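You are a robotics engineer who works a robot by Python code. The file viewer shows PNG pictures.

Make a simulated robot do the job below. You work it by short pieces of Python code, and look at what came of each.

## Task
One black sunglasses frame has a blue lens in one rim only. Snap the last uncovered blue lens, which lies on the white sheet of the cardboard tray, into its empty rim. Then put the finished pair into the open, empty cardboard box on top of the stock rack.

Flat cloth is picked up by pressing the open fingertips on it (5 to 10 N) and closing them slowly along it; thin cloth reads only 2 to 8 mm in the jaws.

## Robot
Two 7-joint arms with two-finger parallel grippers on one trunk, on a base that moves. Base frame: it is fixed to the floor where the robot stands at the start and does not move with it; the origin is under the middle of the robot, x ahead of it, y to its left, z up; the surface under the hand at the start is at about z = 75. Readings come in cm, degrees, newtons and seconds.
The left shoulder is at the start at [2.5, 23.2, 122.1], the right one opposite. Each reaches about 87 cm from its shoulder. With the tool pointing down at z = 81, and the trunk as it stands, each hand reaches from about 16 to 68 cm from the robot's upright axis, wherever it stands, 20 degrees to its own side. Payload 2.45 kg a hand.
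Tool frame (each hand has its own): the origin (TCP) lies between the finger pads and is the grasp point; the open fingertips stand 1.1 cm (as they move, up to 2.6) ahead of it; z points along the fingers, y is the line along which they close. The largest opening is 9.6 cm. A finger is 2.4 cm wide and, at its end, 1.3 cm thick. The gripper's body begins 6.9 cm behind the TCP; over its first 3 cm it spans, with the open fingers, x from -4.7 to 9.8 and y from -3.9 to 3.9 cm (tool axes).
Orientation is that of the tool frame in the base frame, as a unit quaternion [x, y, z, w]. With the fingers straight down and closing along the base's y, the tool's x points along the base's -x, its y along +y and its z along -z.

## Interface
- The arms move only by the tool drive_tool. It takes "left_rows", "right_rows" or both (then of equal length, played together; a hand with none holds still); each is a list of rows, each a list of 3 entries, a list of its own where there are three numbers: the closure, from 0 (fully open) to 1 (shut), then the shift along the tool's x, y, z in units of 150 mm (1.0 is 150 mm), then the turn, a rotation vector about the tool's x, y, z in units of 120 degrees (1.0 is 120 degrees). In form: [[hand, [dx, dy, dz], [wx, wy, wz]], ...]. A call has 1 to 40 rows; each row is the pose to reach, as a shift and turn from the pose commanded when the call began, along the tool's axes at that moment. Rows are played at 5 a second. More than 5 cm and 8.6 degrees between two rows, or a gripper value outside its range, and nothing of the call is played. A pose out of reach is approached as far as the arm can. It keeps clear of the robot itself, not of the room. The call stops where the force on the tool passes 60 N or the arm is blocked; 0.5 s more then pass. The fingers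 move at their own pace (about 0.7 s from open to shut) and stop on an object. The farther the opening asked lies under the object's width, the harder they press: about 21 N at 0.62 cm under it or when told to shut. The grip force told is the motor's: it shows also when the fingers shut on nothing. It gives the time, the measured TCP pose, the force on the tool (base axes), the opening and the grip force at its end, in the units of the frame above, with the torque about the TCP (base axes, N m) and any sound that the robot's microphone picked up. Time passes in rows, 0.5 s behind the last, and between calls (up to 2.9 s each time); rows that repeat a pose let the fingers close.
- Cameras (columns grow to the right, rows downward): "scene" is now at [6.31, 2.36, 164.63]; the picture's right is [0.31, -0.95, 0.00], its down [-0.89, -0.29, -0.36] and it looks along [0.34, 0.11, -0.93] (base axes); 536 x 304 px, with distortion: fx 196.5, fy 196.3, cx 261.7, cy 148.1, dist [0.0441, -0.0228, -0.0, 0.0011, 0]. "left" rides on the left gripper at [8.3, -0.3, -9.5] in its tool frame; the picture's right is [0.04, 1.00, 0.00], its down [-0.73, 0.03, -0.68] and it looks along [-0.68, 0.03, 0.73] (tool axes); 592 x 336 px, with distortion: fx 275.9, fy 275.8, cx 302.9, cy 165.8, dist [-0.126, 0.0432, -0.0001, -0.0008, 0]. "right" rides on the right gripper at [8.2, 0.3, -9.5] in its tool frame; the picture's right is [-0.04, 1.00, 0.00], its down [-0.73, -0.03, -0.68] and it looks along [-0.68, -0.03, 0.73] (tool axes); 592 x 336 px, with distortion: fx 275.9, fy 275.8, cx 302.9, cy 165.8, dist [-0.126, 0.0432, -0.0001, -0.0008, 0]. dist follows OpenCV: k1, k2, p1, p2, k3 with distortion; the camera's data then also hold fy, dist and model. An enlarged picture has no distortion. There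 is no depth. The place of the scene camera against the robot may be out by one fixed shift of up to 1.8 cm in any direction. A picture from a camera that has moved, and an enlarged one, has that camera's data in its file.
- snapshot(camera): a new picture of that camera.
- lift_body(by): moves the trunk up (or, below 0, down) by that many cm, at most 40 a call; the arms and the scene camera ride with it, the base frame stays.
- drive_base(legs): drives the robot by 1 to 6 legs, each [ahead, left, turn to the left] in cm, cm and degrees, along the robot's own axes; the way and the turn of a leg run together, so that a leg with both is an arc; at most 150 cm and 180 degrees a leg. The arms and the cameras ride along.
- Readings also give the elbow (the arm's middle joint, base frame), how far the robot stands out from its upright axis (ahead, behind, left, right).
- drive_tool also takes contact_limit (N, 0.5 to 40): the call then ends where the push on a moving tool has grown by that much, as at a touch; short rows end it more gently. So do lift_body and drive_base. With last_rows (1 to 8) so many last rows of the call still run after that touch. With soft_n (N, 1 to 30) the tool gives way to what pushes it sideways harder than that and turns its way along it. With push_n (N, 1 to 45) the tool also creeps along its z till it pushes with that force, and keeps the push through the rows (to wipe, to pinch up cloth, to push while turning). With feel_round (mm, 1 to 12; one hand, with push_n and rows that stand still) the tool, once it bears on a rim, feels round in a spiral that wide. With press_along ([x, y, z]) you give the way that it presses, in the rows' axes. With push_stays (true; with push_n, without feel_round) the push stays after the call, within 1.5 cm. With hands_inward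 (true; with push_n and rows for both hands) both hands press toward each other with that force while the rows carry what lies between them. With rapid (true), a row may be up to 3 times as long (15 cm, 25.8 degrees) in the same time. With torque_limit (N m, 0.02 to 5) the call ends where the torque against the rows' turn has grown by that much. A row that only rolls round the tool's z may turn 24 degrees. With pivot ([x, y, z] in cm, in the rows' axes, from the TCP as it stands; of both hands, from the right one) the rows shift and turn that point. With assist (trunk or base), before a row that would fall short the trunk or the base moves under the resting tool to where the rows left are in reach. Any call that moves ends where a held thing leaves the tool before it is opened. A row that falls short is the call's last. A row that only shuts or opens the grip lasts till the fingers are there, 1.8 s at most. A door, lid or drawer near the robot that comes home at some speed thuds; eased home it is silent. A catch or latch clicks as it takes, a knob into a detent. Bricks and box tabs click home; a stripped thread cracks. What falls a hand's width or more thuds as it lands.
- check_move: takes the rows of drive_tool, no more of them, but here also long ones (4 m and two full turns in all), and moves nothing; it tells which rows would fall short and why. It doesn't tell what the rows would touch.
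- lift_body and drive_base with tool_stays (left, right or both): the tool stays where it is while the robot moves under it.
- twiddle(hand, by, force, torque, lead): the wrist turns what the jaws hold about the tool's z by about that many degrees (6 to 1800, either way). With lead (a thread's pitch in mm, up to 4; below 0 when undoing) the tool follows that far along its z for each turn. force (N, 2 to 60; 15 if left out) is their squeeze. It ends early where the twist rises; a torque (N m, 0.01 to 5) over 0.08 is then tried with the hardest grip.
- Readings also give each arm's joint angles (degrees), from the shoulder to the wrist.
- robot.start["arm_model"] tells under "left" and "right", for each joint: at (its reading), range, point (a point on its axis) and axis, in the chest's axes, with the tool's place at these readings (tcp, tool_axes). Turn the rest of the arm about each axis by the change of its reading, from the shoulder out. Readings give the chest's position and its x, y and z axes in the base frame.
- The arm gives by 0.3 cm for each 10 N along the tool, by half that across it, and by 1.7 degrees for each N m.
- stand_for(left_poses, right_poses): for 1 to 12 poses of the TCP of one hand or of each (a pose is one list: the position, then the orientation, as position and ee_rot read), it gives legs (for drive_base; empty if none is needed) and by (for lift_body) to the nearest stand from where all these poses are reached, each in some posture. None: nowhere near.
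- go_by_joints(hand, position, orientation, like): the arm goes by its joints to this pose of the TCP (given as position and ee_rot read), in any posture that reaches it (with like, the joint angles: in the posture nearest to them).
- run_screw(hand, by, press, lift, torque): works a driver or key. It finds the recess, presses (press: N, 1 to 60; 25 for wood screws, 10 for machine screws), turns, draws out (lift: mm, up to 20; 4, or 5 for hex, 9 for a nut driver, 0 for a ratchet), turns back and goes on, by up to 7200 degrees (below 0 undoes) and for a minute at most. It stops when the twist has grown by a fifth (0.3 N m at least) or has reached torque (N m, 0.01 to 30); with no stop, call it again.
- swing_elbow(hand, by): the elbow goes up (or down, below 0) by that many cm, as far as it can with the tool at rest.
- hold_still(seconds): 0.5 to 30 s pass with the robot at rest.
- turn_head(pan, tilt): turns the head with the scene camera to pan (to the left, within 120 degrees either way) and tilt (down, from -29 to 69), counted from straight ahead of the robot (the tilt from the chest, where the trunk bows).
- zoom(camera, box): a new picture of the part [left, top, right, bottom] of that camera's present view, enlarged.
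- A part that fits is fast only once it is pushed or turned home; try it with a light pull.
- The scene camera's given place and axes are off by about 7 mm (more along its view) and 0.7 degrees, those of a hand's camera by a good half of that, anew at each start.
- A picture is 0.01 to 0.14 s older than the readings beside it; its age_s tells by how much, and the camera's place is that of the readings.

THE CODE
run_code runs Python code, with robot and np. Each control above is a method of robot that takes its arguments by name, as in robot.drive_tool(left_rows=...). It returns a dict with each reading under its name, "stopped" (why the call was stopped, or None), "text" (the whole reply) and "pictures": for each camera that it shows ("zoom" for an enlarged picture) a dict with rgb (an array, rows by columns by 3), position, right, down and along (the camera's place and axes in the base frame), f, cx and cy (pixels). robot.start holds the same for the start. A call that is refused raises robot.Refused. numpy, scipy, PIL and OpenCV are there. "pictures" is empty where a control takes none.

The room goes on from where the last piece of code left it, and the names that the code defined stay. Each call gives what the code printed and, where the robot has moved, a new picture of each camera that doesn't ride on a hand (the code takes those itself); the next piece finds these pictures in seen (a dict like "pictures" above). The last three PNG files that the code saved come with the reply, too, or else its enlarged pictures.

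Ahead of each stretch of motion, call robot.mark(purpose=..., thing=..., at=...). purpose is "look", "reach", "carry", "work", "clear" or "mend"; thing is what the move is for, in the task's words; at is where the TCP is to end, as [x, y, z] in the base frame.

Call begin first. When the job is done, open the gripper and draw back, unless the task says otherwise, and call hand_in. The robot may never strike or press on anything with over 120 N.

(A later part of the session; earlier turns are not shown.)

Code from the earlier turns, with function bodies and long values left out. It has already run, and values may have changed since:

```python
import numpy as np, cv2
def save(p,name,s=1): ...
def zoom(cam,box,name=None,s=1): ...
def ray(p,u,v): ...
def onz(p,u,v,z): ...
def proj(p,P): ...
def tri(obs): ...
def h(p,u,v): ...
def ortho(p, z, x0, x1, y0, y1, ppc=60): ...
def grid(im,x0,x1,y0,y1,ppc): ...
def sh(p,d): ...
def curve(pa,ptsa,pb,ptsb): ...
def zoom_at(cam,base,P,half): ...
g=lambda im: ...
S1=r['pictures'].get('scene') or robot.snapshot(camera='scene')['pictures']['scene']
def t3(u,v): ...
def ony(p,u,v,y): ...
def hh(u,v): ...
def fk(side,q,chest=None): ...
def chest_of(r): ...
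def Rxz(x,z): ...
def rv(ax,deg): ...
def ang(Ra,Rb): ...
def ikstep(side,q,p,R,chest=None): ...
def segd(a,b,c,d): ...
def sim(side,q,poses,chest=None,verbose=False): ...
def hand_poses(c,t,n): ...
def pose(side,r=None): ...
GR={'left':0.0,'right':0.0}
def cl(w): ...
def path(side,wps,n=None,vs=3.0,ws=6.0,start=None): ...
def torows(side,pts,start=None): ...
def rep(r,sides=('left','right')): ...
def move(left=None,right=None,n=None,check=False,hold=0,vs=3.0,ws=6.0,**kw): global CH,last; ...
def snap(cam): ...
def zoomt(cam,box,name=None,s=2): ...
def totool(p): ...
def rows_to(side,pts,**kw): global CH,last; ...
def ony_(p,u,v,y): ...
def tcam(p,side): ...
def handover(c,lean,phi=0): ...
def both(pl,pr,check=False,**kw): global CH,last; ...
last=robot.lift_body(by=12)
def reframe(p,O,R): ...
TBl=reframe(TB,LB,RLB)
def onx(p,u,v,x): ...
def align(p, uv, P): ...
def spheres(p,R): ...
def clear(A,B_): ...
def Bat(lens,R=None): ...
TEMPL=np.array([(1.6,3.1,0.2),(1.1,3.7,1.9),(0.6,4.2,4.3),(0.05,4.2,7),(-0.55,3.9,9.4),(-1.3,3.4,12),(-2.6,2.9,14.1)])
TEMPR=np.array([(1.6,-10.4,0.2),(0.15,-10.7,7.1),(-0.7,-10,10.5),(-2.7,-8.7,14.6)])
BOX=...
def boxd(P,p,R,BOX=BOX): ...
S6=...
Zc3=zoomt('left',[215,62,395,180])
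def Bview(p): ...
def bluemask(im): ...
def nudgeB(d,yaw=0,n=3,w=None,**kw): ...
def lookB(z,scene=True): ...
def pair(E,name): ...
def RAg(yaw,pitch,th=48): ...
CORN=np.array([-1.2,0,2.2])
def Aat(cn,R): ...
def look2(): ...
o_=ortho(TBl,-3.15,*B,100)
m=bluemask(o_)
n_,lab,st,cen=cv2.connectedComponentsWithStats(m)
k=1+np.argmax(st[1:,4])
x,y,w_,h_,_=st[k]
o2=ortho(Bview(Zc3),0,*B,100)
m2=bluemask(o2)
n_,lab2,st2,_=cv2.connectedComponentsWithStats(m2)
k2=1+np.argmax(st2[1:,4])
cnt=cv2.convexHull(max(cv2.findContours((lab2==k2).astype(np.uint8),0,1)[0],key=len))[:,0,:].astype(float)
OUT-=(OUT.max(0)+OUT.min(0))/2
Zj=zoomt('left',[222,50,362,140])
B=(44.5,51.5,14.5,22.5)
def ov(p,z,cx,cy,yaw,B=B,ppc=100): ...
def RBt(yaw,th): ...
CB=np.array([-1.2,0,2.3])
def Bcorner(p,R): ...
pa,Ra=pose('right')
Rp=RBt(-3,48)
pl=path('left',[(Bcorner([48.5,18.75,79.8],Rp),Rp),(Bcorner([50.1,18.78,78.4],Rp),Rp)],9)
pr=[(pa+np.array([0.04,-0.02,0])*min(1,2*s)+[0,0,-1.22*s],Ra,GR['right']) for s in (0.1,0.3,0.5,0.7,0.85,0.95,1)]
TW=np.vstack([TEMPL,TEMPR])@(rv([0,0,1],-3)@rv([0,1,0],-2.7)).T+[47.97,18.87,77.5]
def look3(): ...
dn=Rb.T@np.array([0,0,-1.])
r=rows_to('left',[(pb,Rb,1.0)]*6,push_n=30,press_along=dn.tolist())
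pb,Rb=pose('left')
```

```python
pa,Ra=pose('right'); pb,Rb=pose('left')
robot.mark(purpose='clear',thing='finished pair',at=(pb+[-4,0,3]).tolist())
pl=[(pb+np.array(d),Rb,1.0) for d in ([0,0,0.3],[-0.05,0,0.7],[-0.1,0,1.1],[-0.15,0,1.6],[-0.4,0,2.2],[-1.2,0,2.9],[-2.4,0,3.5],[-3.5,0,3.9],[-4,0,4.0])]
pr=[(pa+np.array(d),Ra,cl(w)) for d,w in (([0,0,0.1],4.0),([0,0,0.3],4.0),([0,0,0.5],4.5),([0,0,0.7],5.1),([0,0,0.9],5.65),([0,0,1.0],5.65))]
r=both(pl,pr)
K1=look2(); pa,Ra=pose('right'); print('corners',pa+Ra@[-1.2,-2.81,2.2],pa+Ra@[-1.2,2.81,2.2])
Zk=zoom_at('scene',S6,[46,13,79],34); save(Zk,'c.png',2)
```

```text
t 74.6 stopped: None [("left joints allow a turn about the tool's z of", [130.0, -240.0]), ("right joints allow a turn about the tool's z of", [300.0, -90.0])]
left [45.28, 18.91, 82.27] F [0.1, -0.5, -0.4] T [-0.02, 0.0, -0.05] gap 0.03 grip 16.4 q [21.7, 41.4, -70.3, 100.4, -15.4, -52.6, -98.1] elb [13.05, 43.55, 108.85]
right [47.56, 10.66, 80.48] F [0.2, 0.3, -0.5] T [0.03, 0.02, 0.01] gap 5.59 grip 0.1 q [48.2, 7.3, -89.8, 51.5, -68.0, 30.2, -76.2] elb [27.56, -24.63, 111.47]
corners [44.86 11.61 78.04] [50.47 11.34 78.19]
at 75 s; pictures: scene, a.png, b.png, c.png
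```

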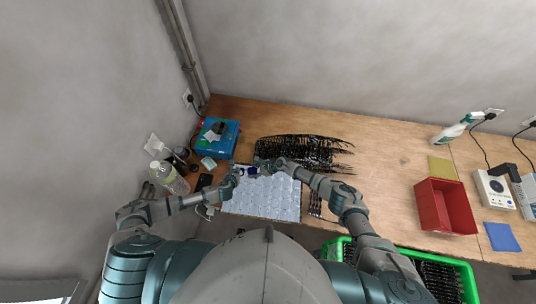

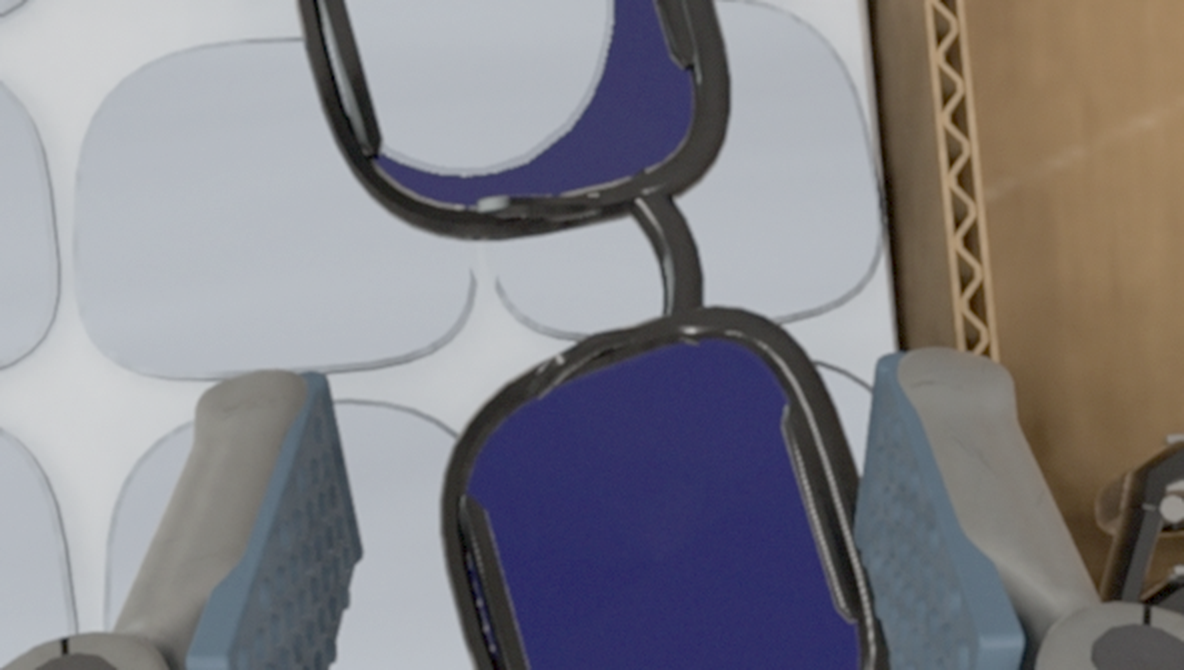

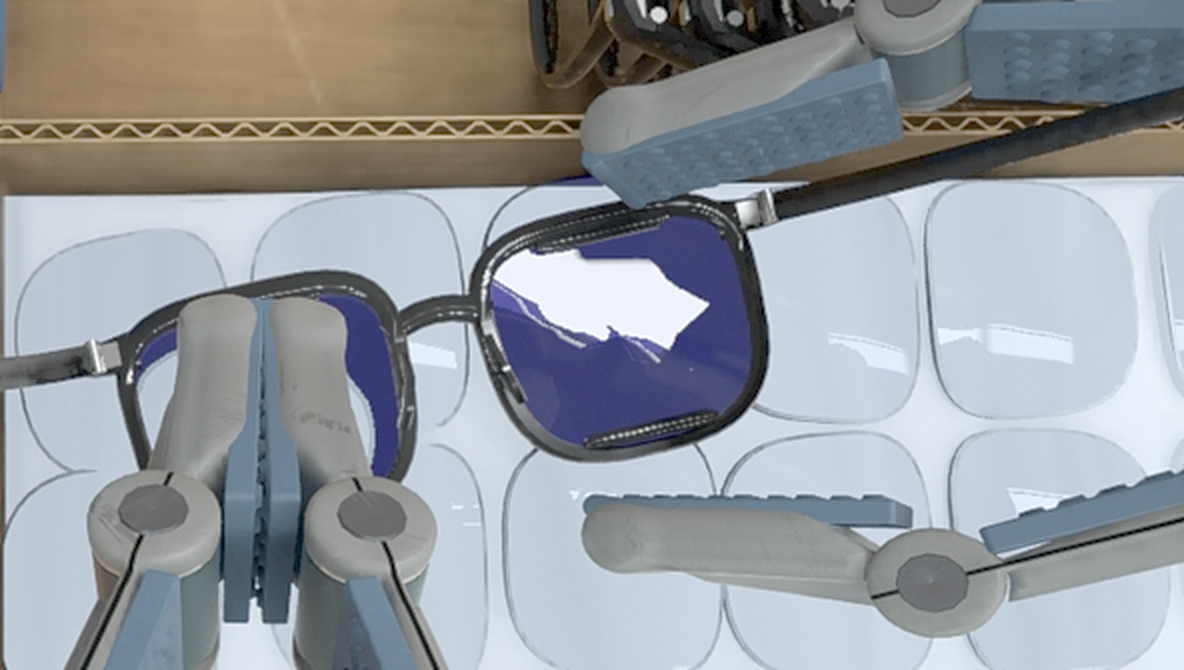

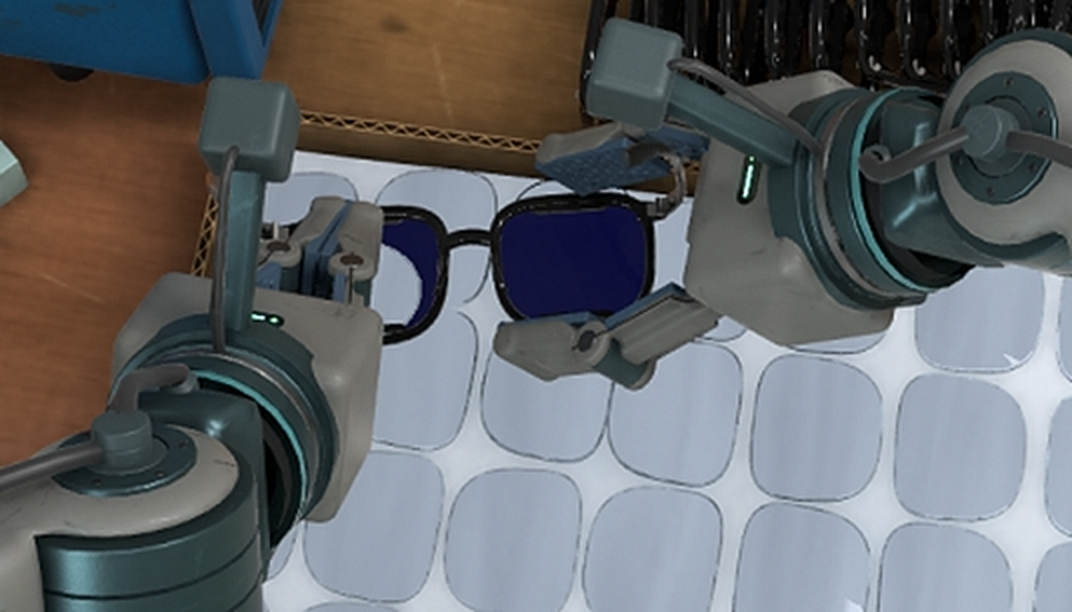

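```python
def rimpose(H,F):
    X={}
    for k,(u,v) in F.items():
        X[k],e=tri([h(H[0],*u),h(H[1],*v)]); print(k,X[k],e)
    return X
X=rimpose(K1,{'Rbot_nose':((467,494),(586,444)),'Rtop_nose':((787,404),(533,249)),'Rtop_out':((856,620),(668,217)),'Ltop_nose':((692,68),(326,292))})
pa,Ra=pose('right'); cn=pa+Ra@CORN; print(cn)
robot.mark(purpose='mend',thing='finished pair, draw it off the tray wall to grip it',at=(pa+[-1.2,0,-1]).tolist())
Rg=RAg(-6,0.5)
r=move(right=[(Aat([45.7,11.5,78.05],Rg),Rg)],n=8,contact_limit=4)
K2=look2()
```

```text
Rbot_nose [46.1  12.32 77.49] [0.08, 0.08]
Rtop_nose [50.01 13.12 77.5 ] [0.07, 0.07]
Rtop_out [50.56 10.45 77.67] [0.08, 0.08]
Ltop_nose [49.18 17.29 77.69] [0.09, 0.09]
[47.66 11.48 78.11]
t 76.6 stopped: None [("right joints allow a turn about the tool's z of", [320.0, -100.0])]
right [45.74, 10.65, 80.67] F [-0.6, 0.1, -0.1] T [0.01, -0.03, 0.01] gap 5.59 grip 0.1 q [48.9, 10.5, -94.9, 59.5, -71.9, 23.1, -65.6] elb [27.67, -26.76, 111.22]
at 77 s; pictures: scene, a.png, b.png
```

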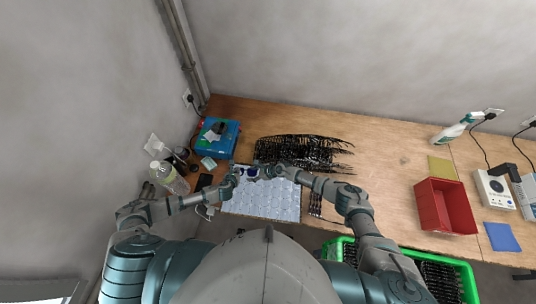

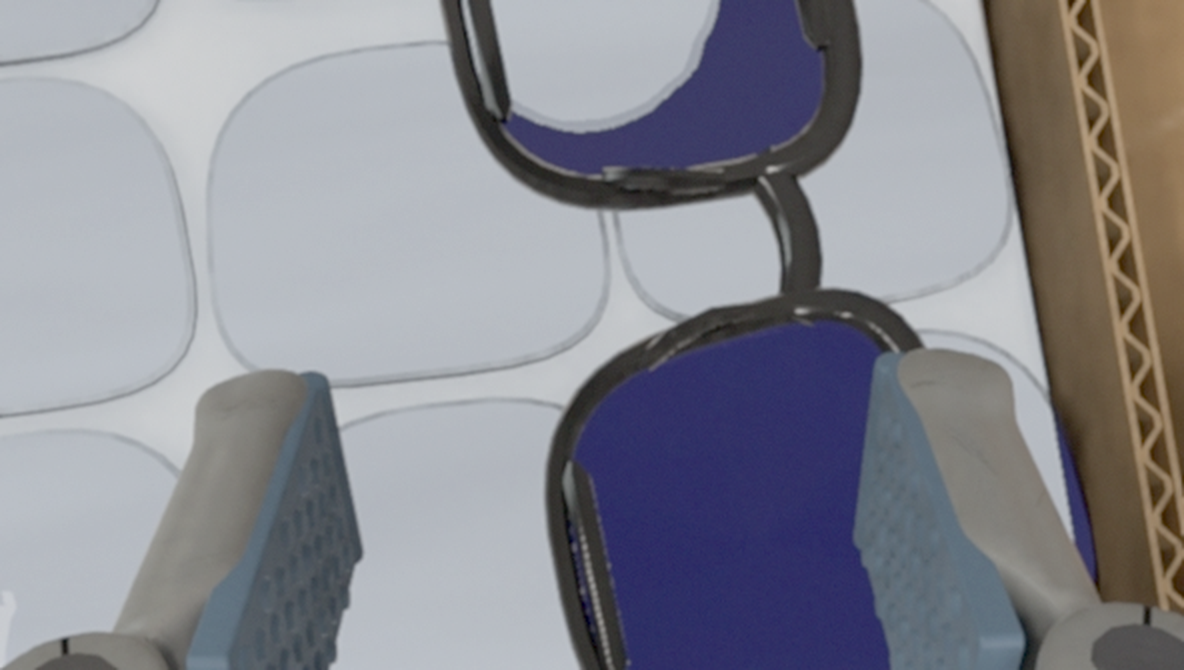

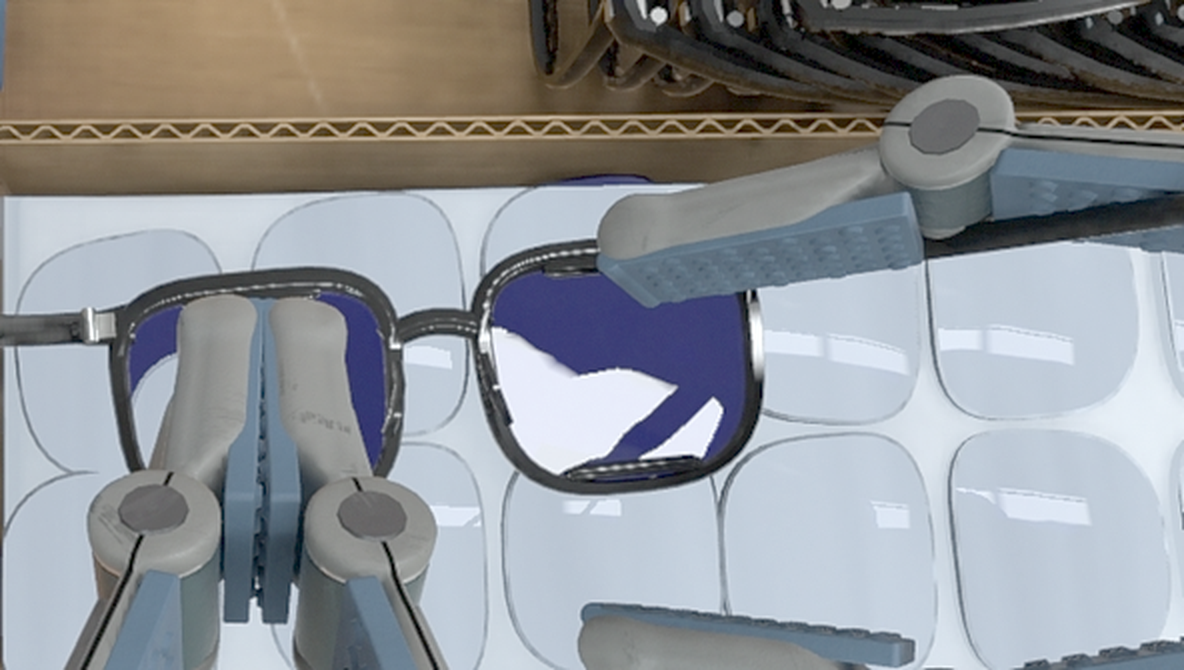

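```python
X=rimpose(K2,{'Rbot_nose':((568,461),(564,476)),'Ltop_nose':((822,48),(320,292)),'bridge':((797,235),(437,322)),'nosepadR':((648,368),(510,422))})
print('Rtop_nose',onz(K2[1],*hh(541,272),77.75),'Rbot_out',onz(K2[1],*hh(701,463),77.5))
print('hingeL',onz(K2[1],*hh(90,324),77.95),'top edge',onz(K2[1],*hh(595,239),77.7),'bottom edge',onz(K2[1],*hh(630,493),77.35))
```

```text
Rbot_nose [45.44 12.67 77.29] [0.02, 0.02]
Ltop_nose [49.19 17.35 77.46] [0.0, 0.0]
bridge [48.56 15.06 77.4 ] [0.0, 0.0]
nosepadR [46.54 13.68 77.29] [0.01, 0.01]
Rtop_nose [49.41 13.06 77.75] Rbot_out [45.63 10.05 77.5 ]
hingeL [48.5  21.76 77.95] top edge [50.07 11.94 77.7 ] bottom edge [45.09 11.42 77.35]
at 77 s; pictures: none, as the robot has not moved
```

```python
Rg=RAg(2.5,1.5)
robot.mark(purpose='reach',thing='finished pair',at=Aat([47.55,11.6,77.1],Rg).tolist())
pts=path('right',[(Aat([47.5,11.6,78.15],Rg),Rg),(Aat([47.55,11.6,77.6],Rg),Rg)],6)
pts+=[(Aat([47.55,11.6,z],Rg),Rg,GR['right']) for z in np.arange(77.48,76.5,-0.1)]
r=rows_to('right',pts,contact_limit=4)
pa,Ra=pose('right'); print('corners',pa+Ra@[-1.2,-2.81,2.2],pa+Ra@[-1.2,2.81,2.2])
K3=look2()
```

```text
t 79.4 stopped: stopped in row 11 (right hand): the force on the tool changed by as much as was asked; the commanded pose now lies on the row's line, as far along as the tool got [("right joints allow a turn about the tool's z of", [300.0, -80.0]), ('stopped in row 11 (right hand)', "the force on the tool changed by as much as was asked; the commanded pose now lies on the row's line, as far along as the tool got")]
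right [47.3, 10.67, 79.53] F [-0.9, 0.0, 1.0] T [0.03, 0.1, 0.04] gap 5.65 grip 0.0 q [46.6, 3.5, -85.3, 42.6, -64.5, 38.2, -87.7] elb [27.22, -22.32, 110.53]
corners [44.49 11.39 77.12] [50.11 11.62 77.21]
at 79 s; pictures: scene, a.png, b.png
```

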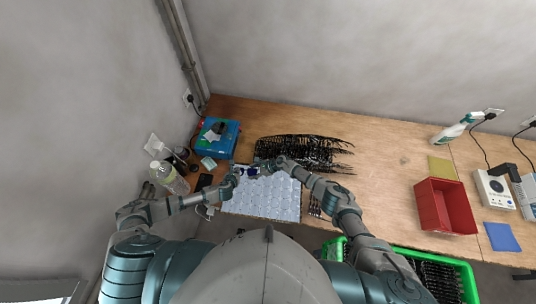

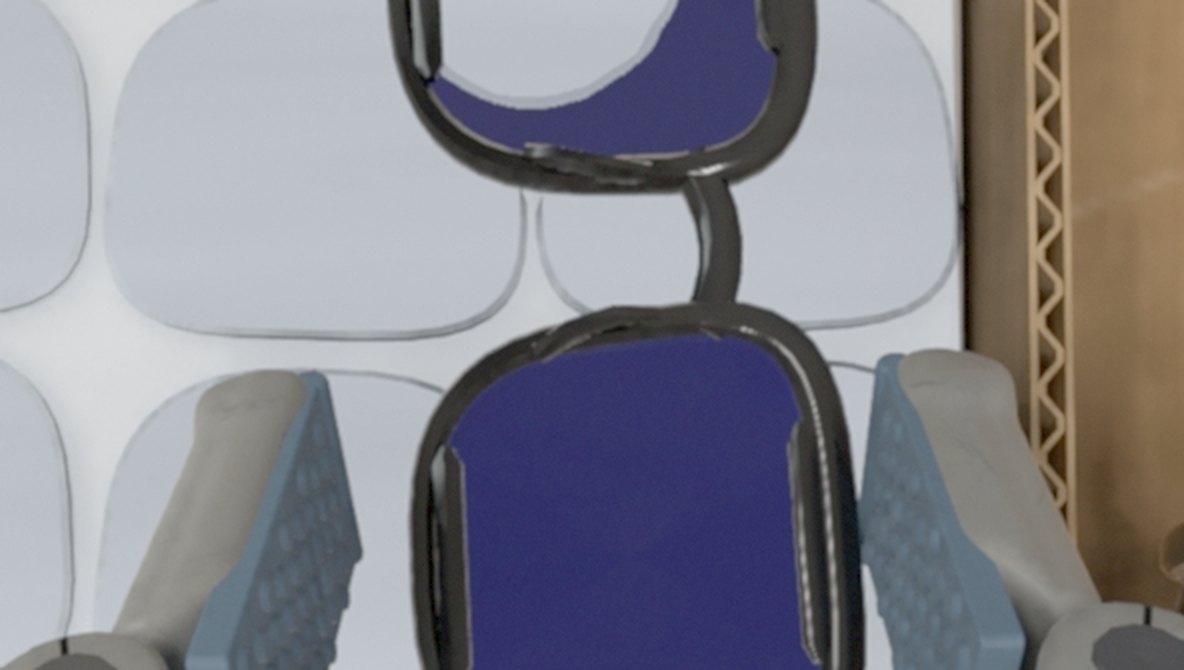

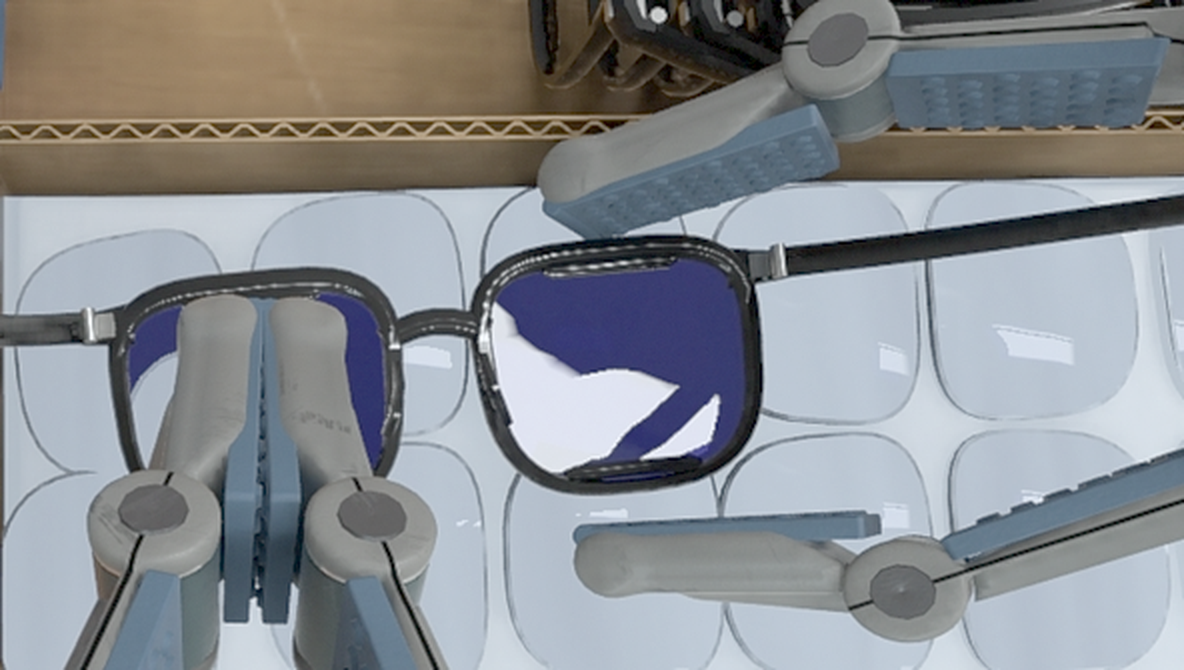

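```python
pa,Ra=pose('right'); Rn=rv([0,0,1],1.0)@Ra
r=rows_to('right',[(pa+np.array([0.22,0,-0.03])*s,Rn,cl(w)) for s,w in ((0.3,5.25),(0.8,4.85),(1,4.4),(1,4.0),(1,4.0))])
if r['right_grasp_force']>15 and r['right_finger_gap']>4.7:
    pa,Ra=pose('right'); pb,Rb=pose('left'); PAgrip=(pa,Ra)
    robot.mark(purpose='carry',thing='finished pair',at=[-20,-240,99])
    pr=[(pa+[-0.1*z,0,z],Ra,GR['right']) for z in (0.15,0.35,0.65,1.0,1.4,1.8,2.2)]
    pl=[(pb+np.array([-3.5,0,3.0])*s,Rb,1.0) for s in (0.1,0.25,0.42,0.6,0.76,0.9,1)]
    r=both(pl,pr,contact_limit=6)
K4=look2(); Zk2=zoomt('right',[230,0,380,100]); save(g(Zk2['rgb']),'c.png',2)
```

```text
t 81.0 stopped: None [('left_mean force', [-0.22, 0.08, 0.24]), ('right_mean force', [-0.81, -0.08, 3.85]), ("right joints allow a turn about the tool's z of", [290.0, -80.0])]
right [47.54, 10.69, 79.56] F [-0.6, 0.8, 3.6] T [0.03, 0.14, -0.01] gap 4.86 grip 20.2 q [46.7, 2.4, -84.3, 40.1, -63.7, 40.2, -90.5] elb [27.57, -21.6, 111.01]
t 83.3 stopped: None [("left joints allow a turn about the tool's z of", [130.0, -250.0]), ("right joints allow a turn about the tool's z of", [300.0, -90.0])]
left [41.79, 18.79, 85.2] F [0.7, 0.4, 0.3] T [0.05, -0.01, 0.03] gap 0.03 grip 16.3 q [19.3, 45.7, -70.4, 110.7, -16.1, -58.5, -98.1] elb [11.56, 45.84, 110.02]
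right [47.42, 10.88, 81.79] F [0.1, 0.0, -0.8] T [0.01, 0.01, 0.02] gap 4.86 grip 19.9 q [48.8, 6.5, -87.2, 49.5, -66.3, 37.4, -82.8] elb [27.94, -24.04, 111.71]
at 83 s; pictures: scene, a.png, b.png, c.png
```

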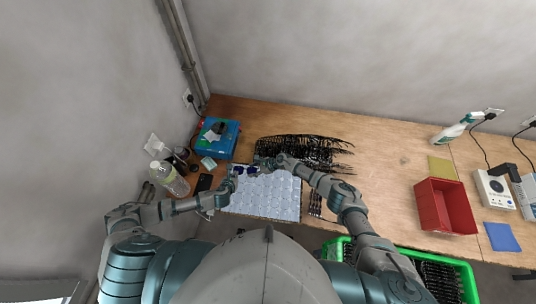

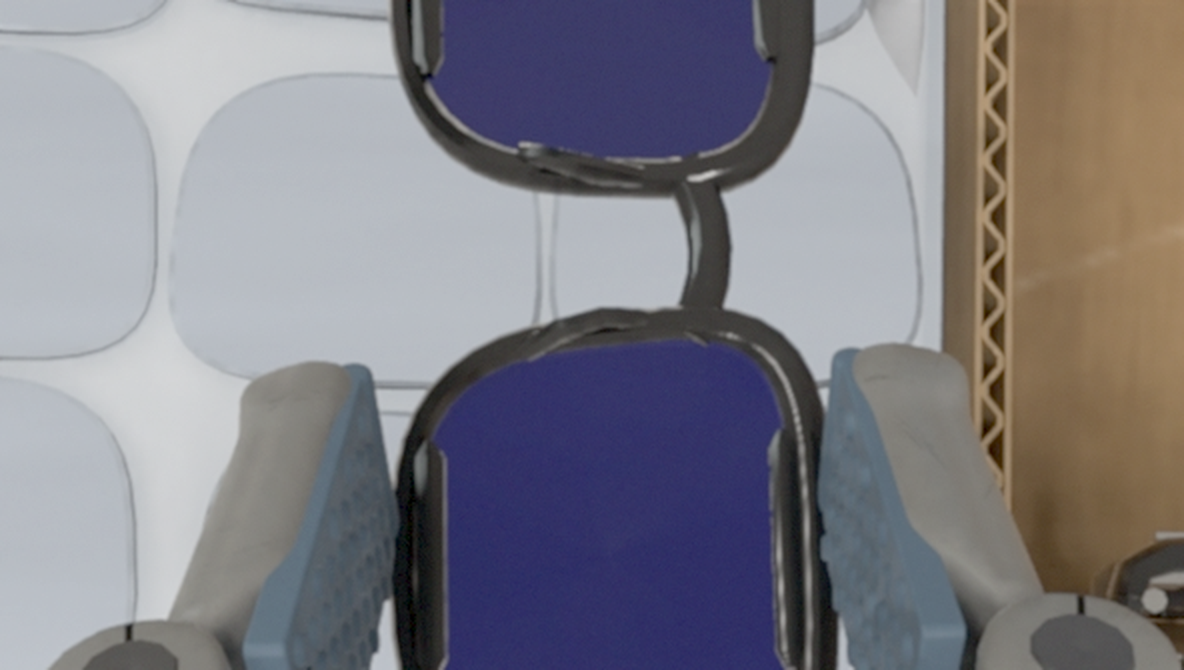

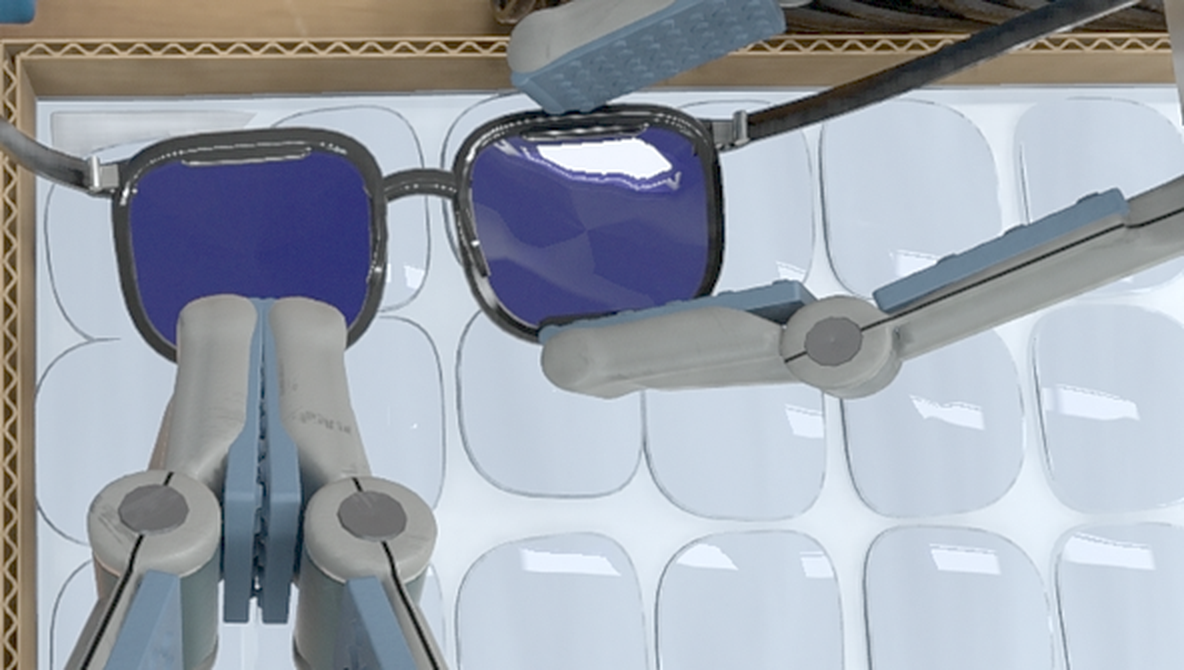

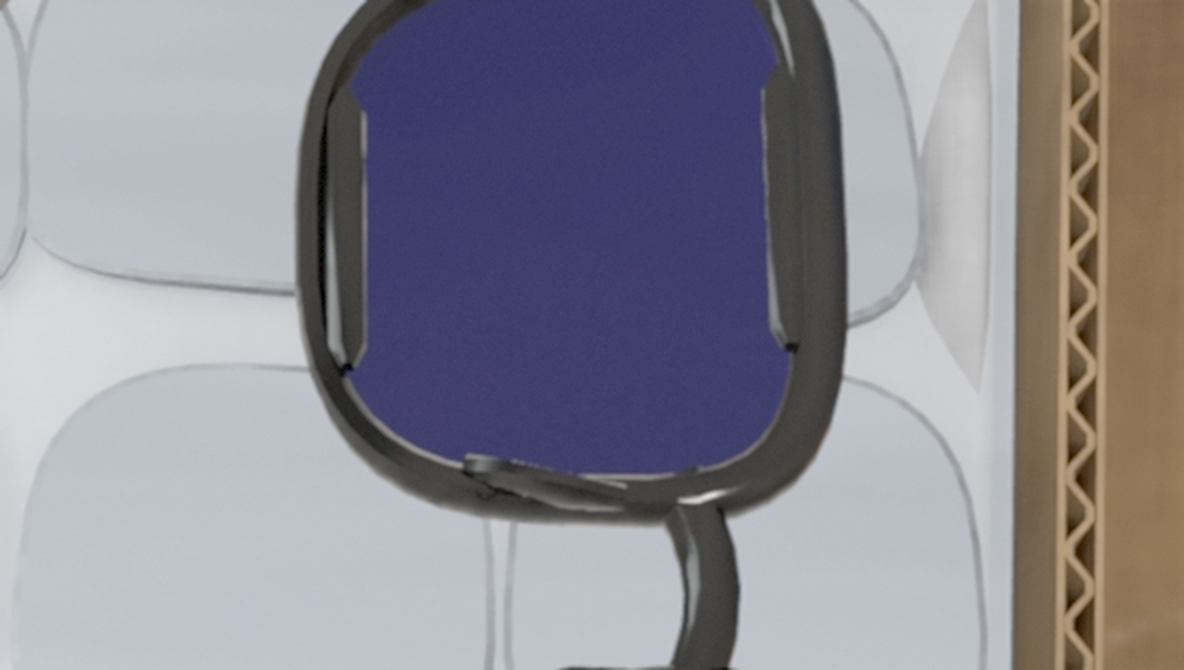

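```python
pa,Ra=pose('right')
X=rimpose(K4,{'Rtop_nose':((778,430),(517,134)),'Ltop_nose':((772,60),(312,152)),'bridge':((708,248),(420,182)),'nosepadR':((528,357),(488,275)),'nosepadL':((519,149),(372,288))})
X['Ltop_out']=tri([h(Zk2,778,66),h(K4[1],178,162)])[0]; print(X['Ltop_out'])
print('corners',pa+Ra@[-1.2,-2.43,2.35],pa+Ra@[-1.2,2.43,2.35])
L9=snap('left'); R9=snap('right'); save(L9,'a.png',2); save(R9,'b.png',2)
Zk3=zoom_at('scene',S6,[46,13,83],30); save(Zk3,'c.png',2)
for uv in [(815,728),(850,905),(590,745)]: print('crate',onz(S1,*t3(*uv),63))
```

```text
Rtop_nose [49.3  12.94 79.71] [0.06, 0.06]
Ltop_nose [49.07 17.31 79.63] [0.01, 0.01]
bridge [48.4  15.04 79.58] [0.0, 0.0]
nosepadR [46.38 13.7  79.54] [0.01, 0.01]
nosepadL [46.16 16.15 79.56] [0.02, 0.02]
[48.92 20.1  79.51]
corners [45.   11.69 79.27] [49.85 11.98 79.39]
crate [-24.16 -99.18  63.  ]
crate [-22.43 -65.62  63.  ]
crate [  22.89 -103.37   63.  ]
at 83 s; pictures: a.png, b.png, c.png
```

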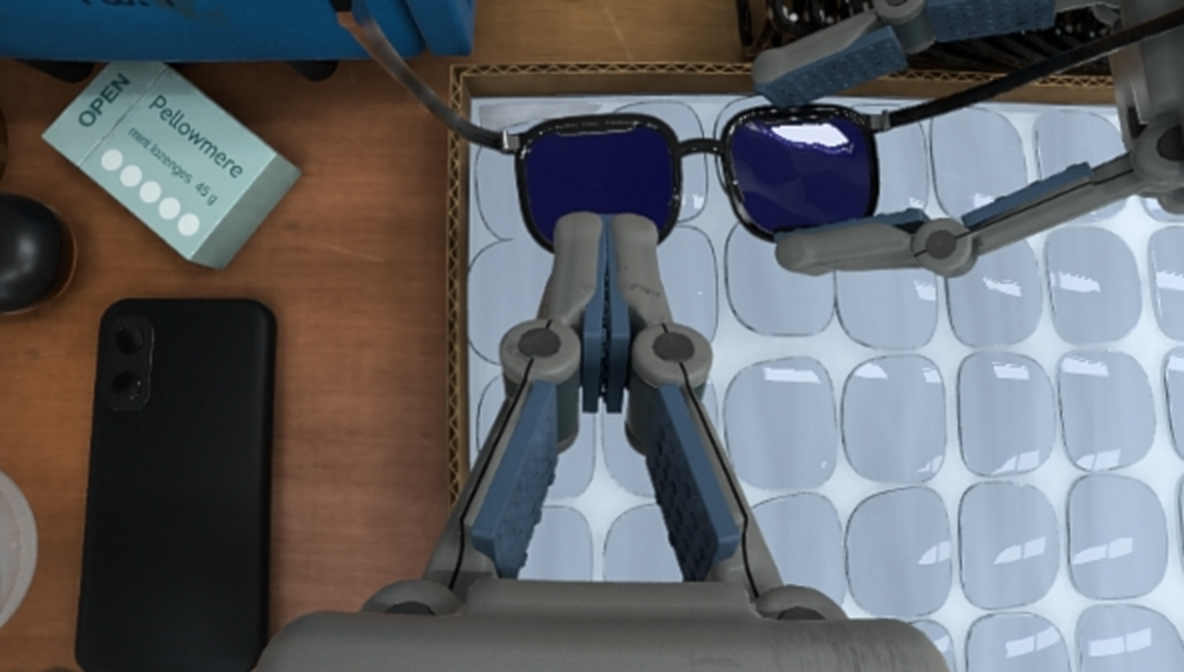

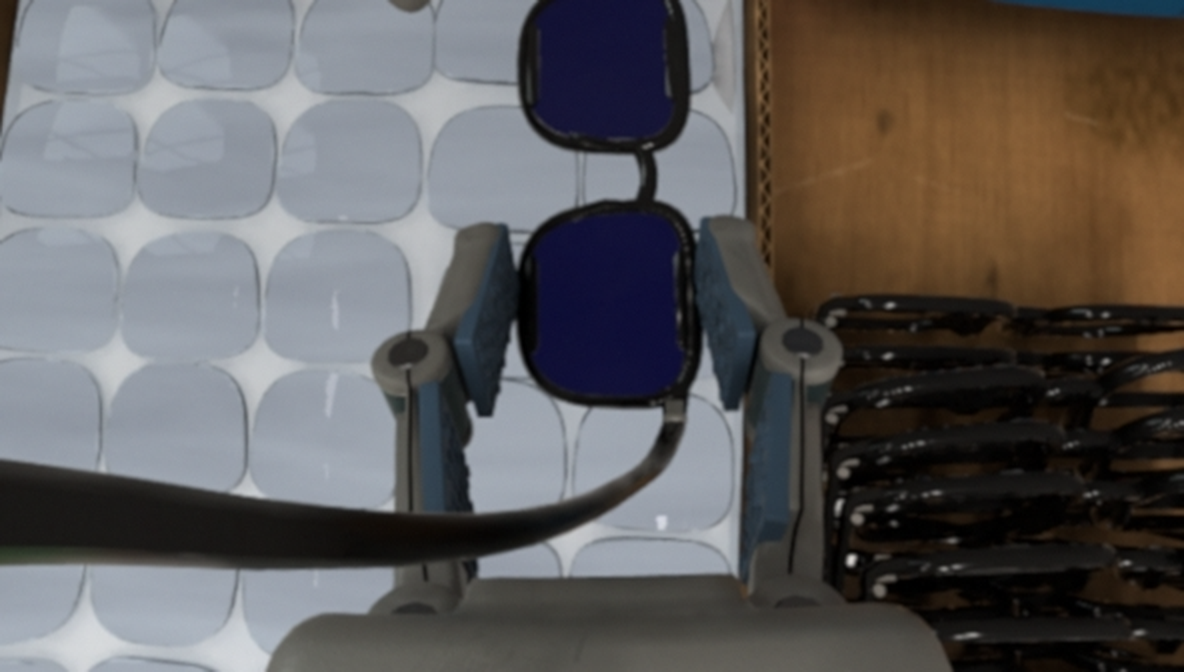

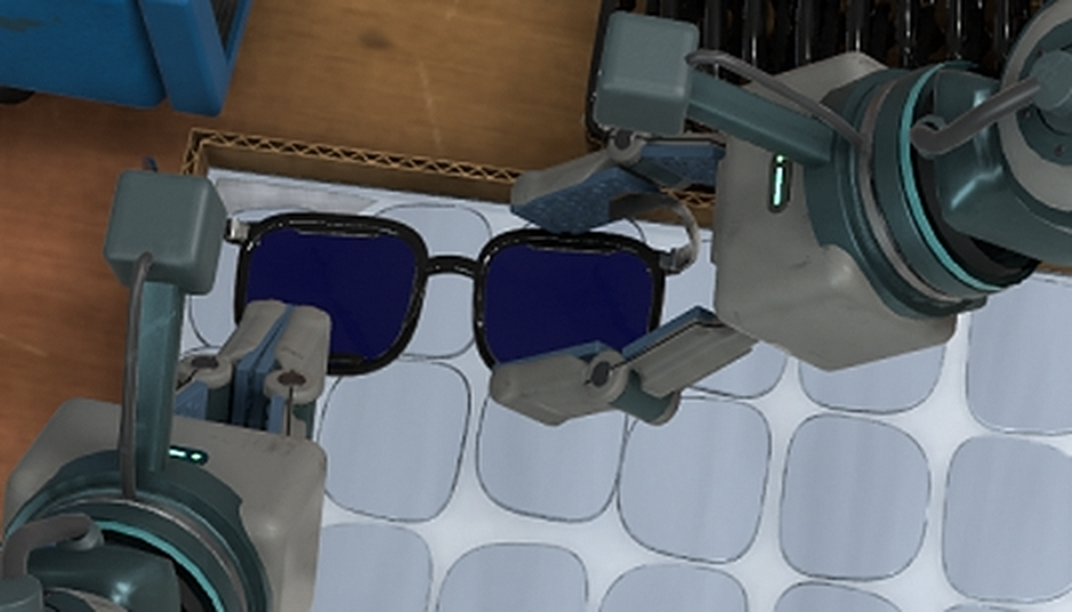

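```python
# pair in the right tool's frame
Rf=rv([0,0,1],3)@rv([0,1,0],-1.5)@rv([1,0,0],-1.3); cf=np.array([47.0,18.6,79.6])
loc=np.vstack([TEMPL,TEMPR+[0,-0.6,0],[[t,o,z] for t in (-2.5,2.6) for o in (2.9,-10.1) for z in (-0.55,)]])
PAIR=(loc@Rf.T+cf-pa)@Ra; RAcarry=Ra.copy(); RfA=Ra.T@Rf
robot.mark(purpose='look',thing='way to the stock rack',at=last['right_position'])
last=robot.turn_head(pan=-120,tilt=45)
S7=snap('scene'); save(S7,'a.png',3)
B=(-220,60,-280,100)
im=ortho(S7,0,*B,3)
for x in range(-200,60,50):
    cv2.line(im,(0,(60-x)*3),(im.shape[1],(60-x)*3),(255,255,0),1); cv2.putText(im,str(x),(2,(60-x)*3-3),0,0.5,(255,0,0),1)
for y in range(-250,100,50):
    cv2.line(im,((100-y)*3,0),((100-y)*3,im.shape[0]),(255,255,0),1); cv2.putText(im,str(y),((100-y)*3+2,14),0,0.5,(255,0,0),1)
save(im,'b.png'); print(last['stands out'])
```

```text
[53.1, 27.6, 53.4, 31.0]
at 86 s; pictures: scene, a.png, b.png
```

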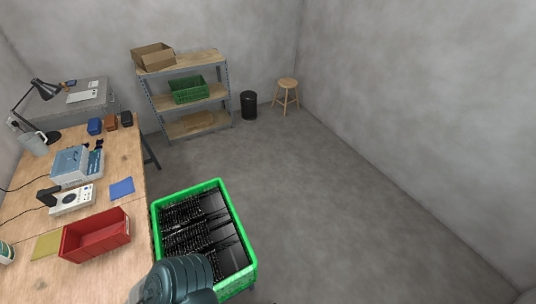

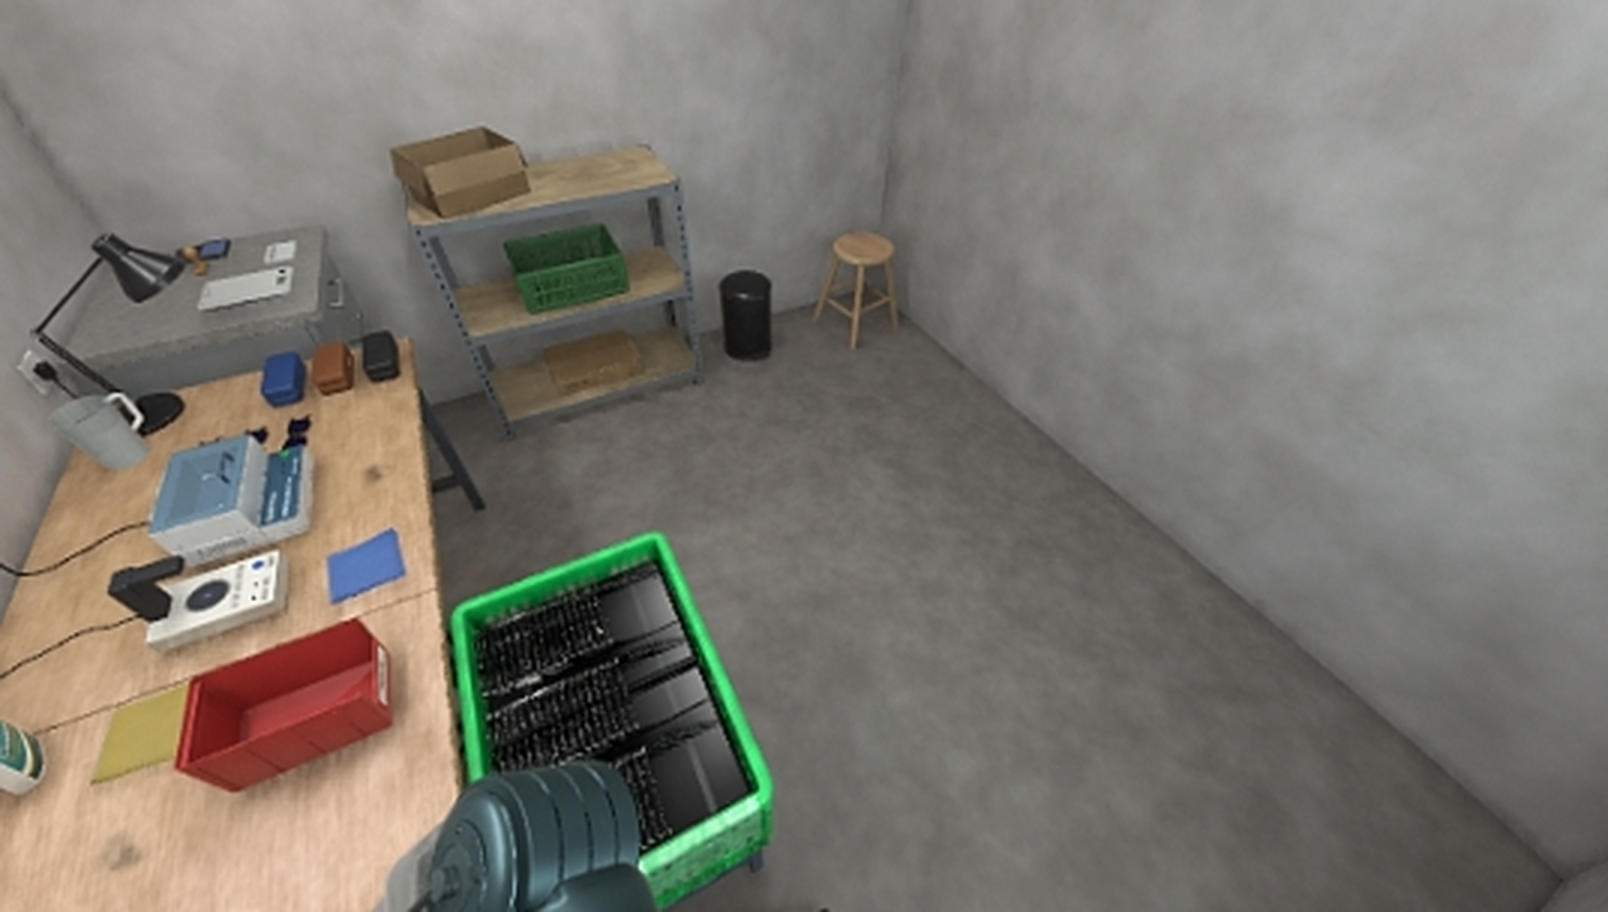

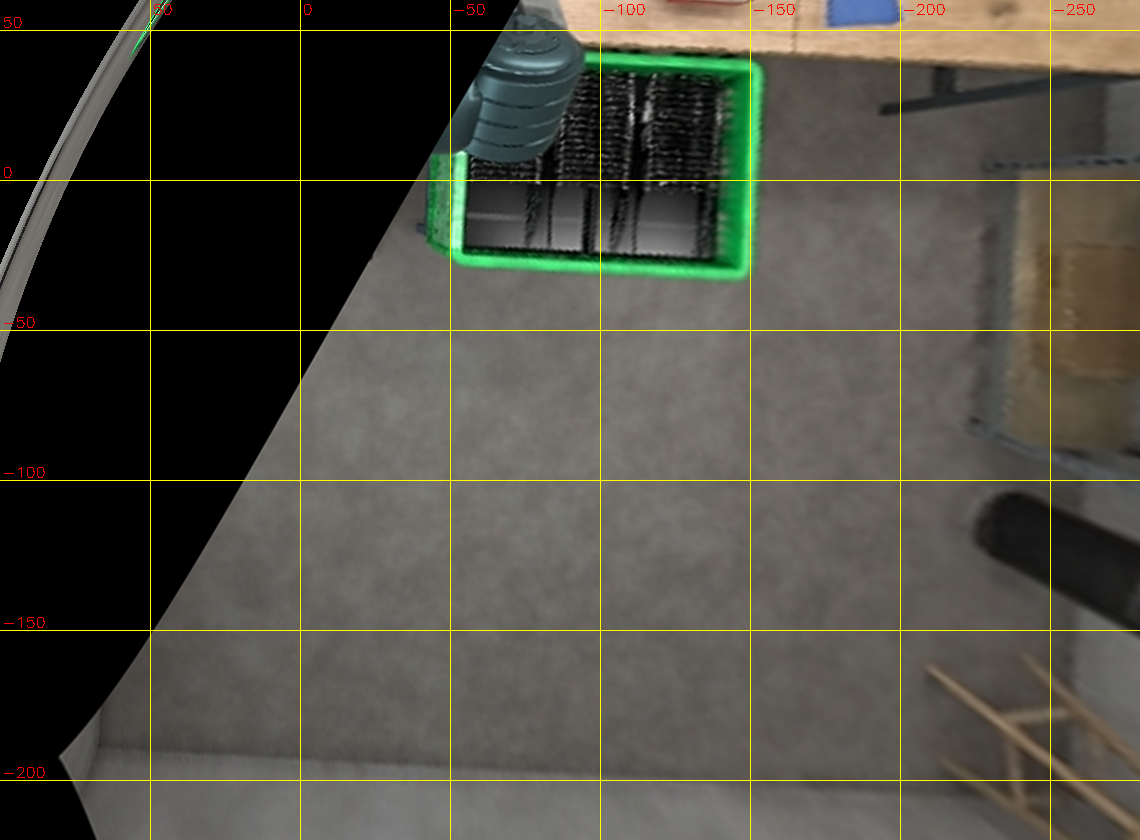

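```python
last=robot.turn_head(pan=-120,tilt=68)
S8=snap('scene'); save(S8,'a.png',2)
print('lamp',tri([(S1,*t3(478,395)),(S7,*t3(145,275))]))
def integ(st,legs):
    x,y,th=st; out=[]
    for a,l,t in legs:
        for i in range(40):
            m=np.radians(th+t/80); x+=(a*np.cos(m)-l*np.sin(m))/40; y+=(a*np.sin(m)+l*np.cos(m))/40; th+=t/40; out.append((x,y,th))
    return np.array(out)
legs=[[-55,0,0],[0,-38,-88],[92,0,0],[38,32,0]]
P=integ(last['robot x, y, heading'],legs); print(P[39::40])
dc=np.hypot(np.maximum(0,-24.5-P[:,0]),np.maximum(0,np.maximum(P[:,1]+38,-104-P[:,1]))); print(dc[40:].min())
```

```text
lamp (array([  53.1 , -174.2 ,  116.73]), [0.19, 0.19])
[[ -54.74   -0.16    0.1 ]
 [ -78.58  -24.93  -87.9 ]
 [ -75.2  -116.86  -87.9 ]
 [ -41.83 -153.67  -87.9 ]]
41.98256825709493
at 87 s; pictures: scene, a.png
```

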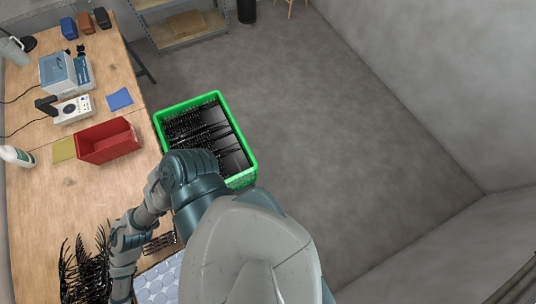

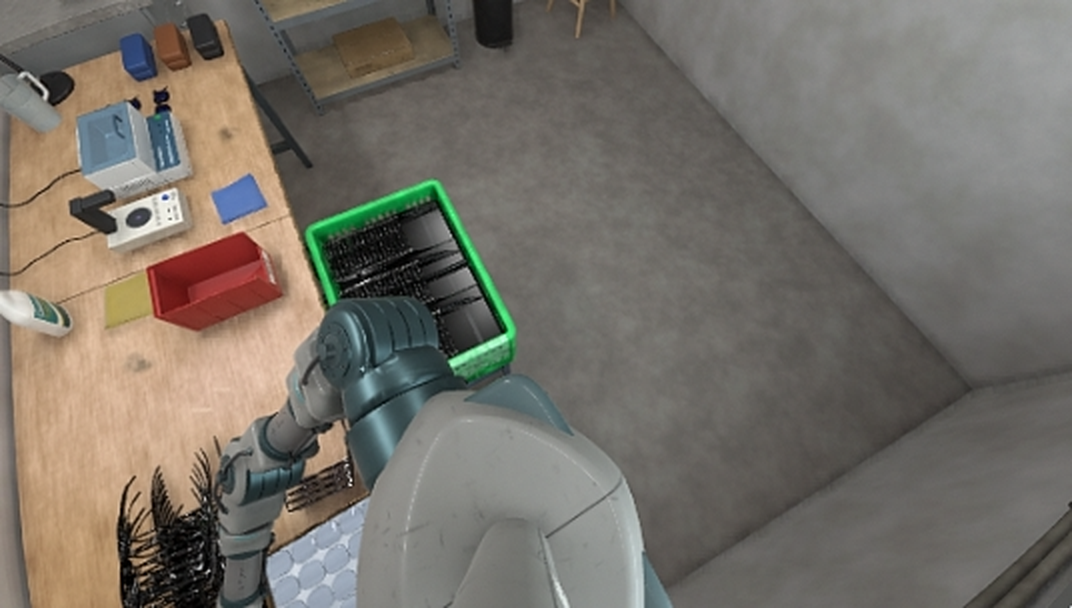

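```python
print(onz(S8,*hh(670,585),0),onz(S8,*hh(972,388),0))
robot.mark(purpose='carry',thing='finished pair, to the box on the stock rack',at=[-16,-242,99])
last=robot.lift_body(by=5.5); rep(last)
last=robot.turn_head(pan=10,tilt=45)
legs=[[-58,0,0],[0,-32,-88],[100,0,0],[36,32,0]]
P=integ(last['robot x, y, heading'],legs); print(P[39::40])
if last['right_finger_gap']>4.7:
    last=robot.drive_base(legs=legs); rep(last); CH=chest_of(last); print(last['robot x, y, heading'],last['stands out'])
S9=snap('scene'); save(S9,'a.png',3)
R10=snap('right'); save(R10,'b.png',2)
```

```text
[-30.12  58.6    0.  ] [-188.59   66.99    0.  ]
t 88.3 stopped: None []
left [41.71, 18.87, 90.7] F [-0.6, 0.4, -0.1] T [0.02, 0.01, 0.0] gap 0.03 grip 16.6 q [18.1, 45.4, -69.0, 110.7, -16.0, -58.2, -99.1] elb [11.08, 45.68, 114.79]
right [47.29, 10.79, 87.13] F [-0.1, 0.0, 0.2] T [-0.05, 0.0, 0.0] gap 4.86 grip 20.4 q [45.8, 6.4, -80.5, 49.9, -74.2, 40.0, -80.3] elb [26.94, -24.07, 116.25]
[[ -57.74   -0.16    0.1 ]
 [ -77.81  -21.02  -87.9 ]
 [ -74.15 -120.95  -87.9 ]
 [ -40.85 -155.76  -87.9 ]]
t 105.7 stopped: None [('cut short', 'leg 2')]
left [-19.01, -196.09, 90.7] F [-0.5, 0.4, 0.0] T [0.04, 0.01, -0.04] gap 0.03 grip 15.3 q [18.1, 45.5, -69.0, 110.8, -16.0, -58.3, -99.1] elb [6.68, -164.32, 115.2]
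right [-26.83, -202.08, 87.2] F [0.3, -1.1, -0.3] T [0.02, 0.02, 0.01] gap 4.86 grip 20.1 q [45.9, 6.2, -80.4, 49.6, -74.1, 40.1, -80.5] elb [-62.49, -183.25, 115.92]
[-39.42, -155.26, -87.7] [53.1, 30.6, 53.4, 31.3]
at 106 s; pictures: scene, a.png, b.png
```

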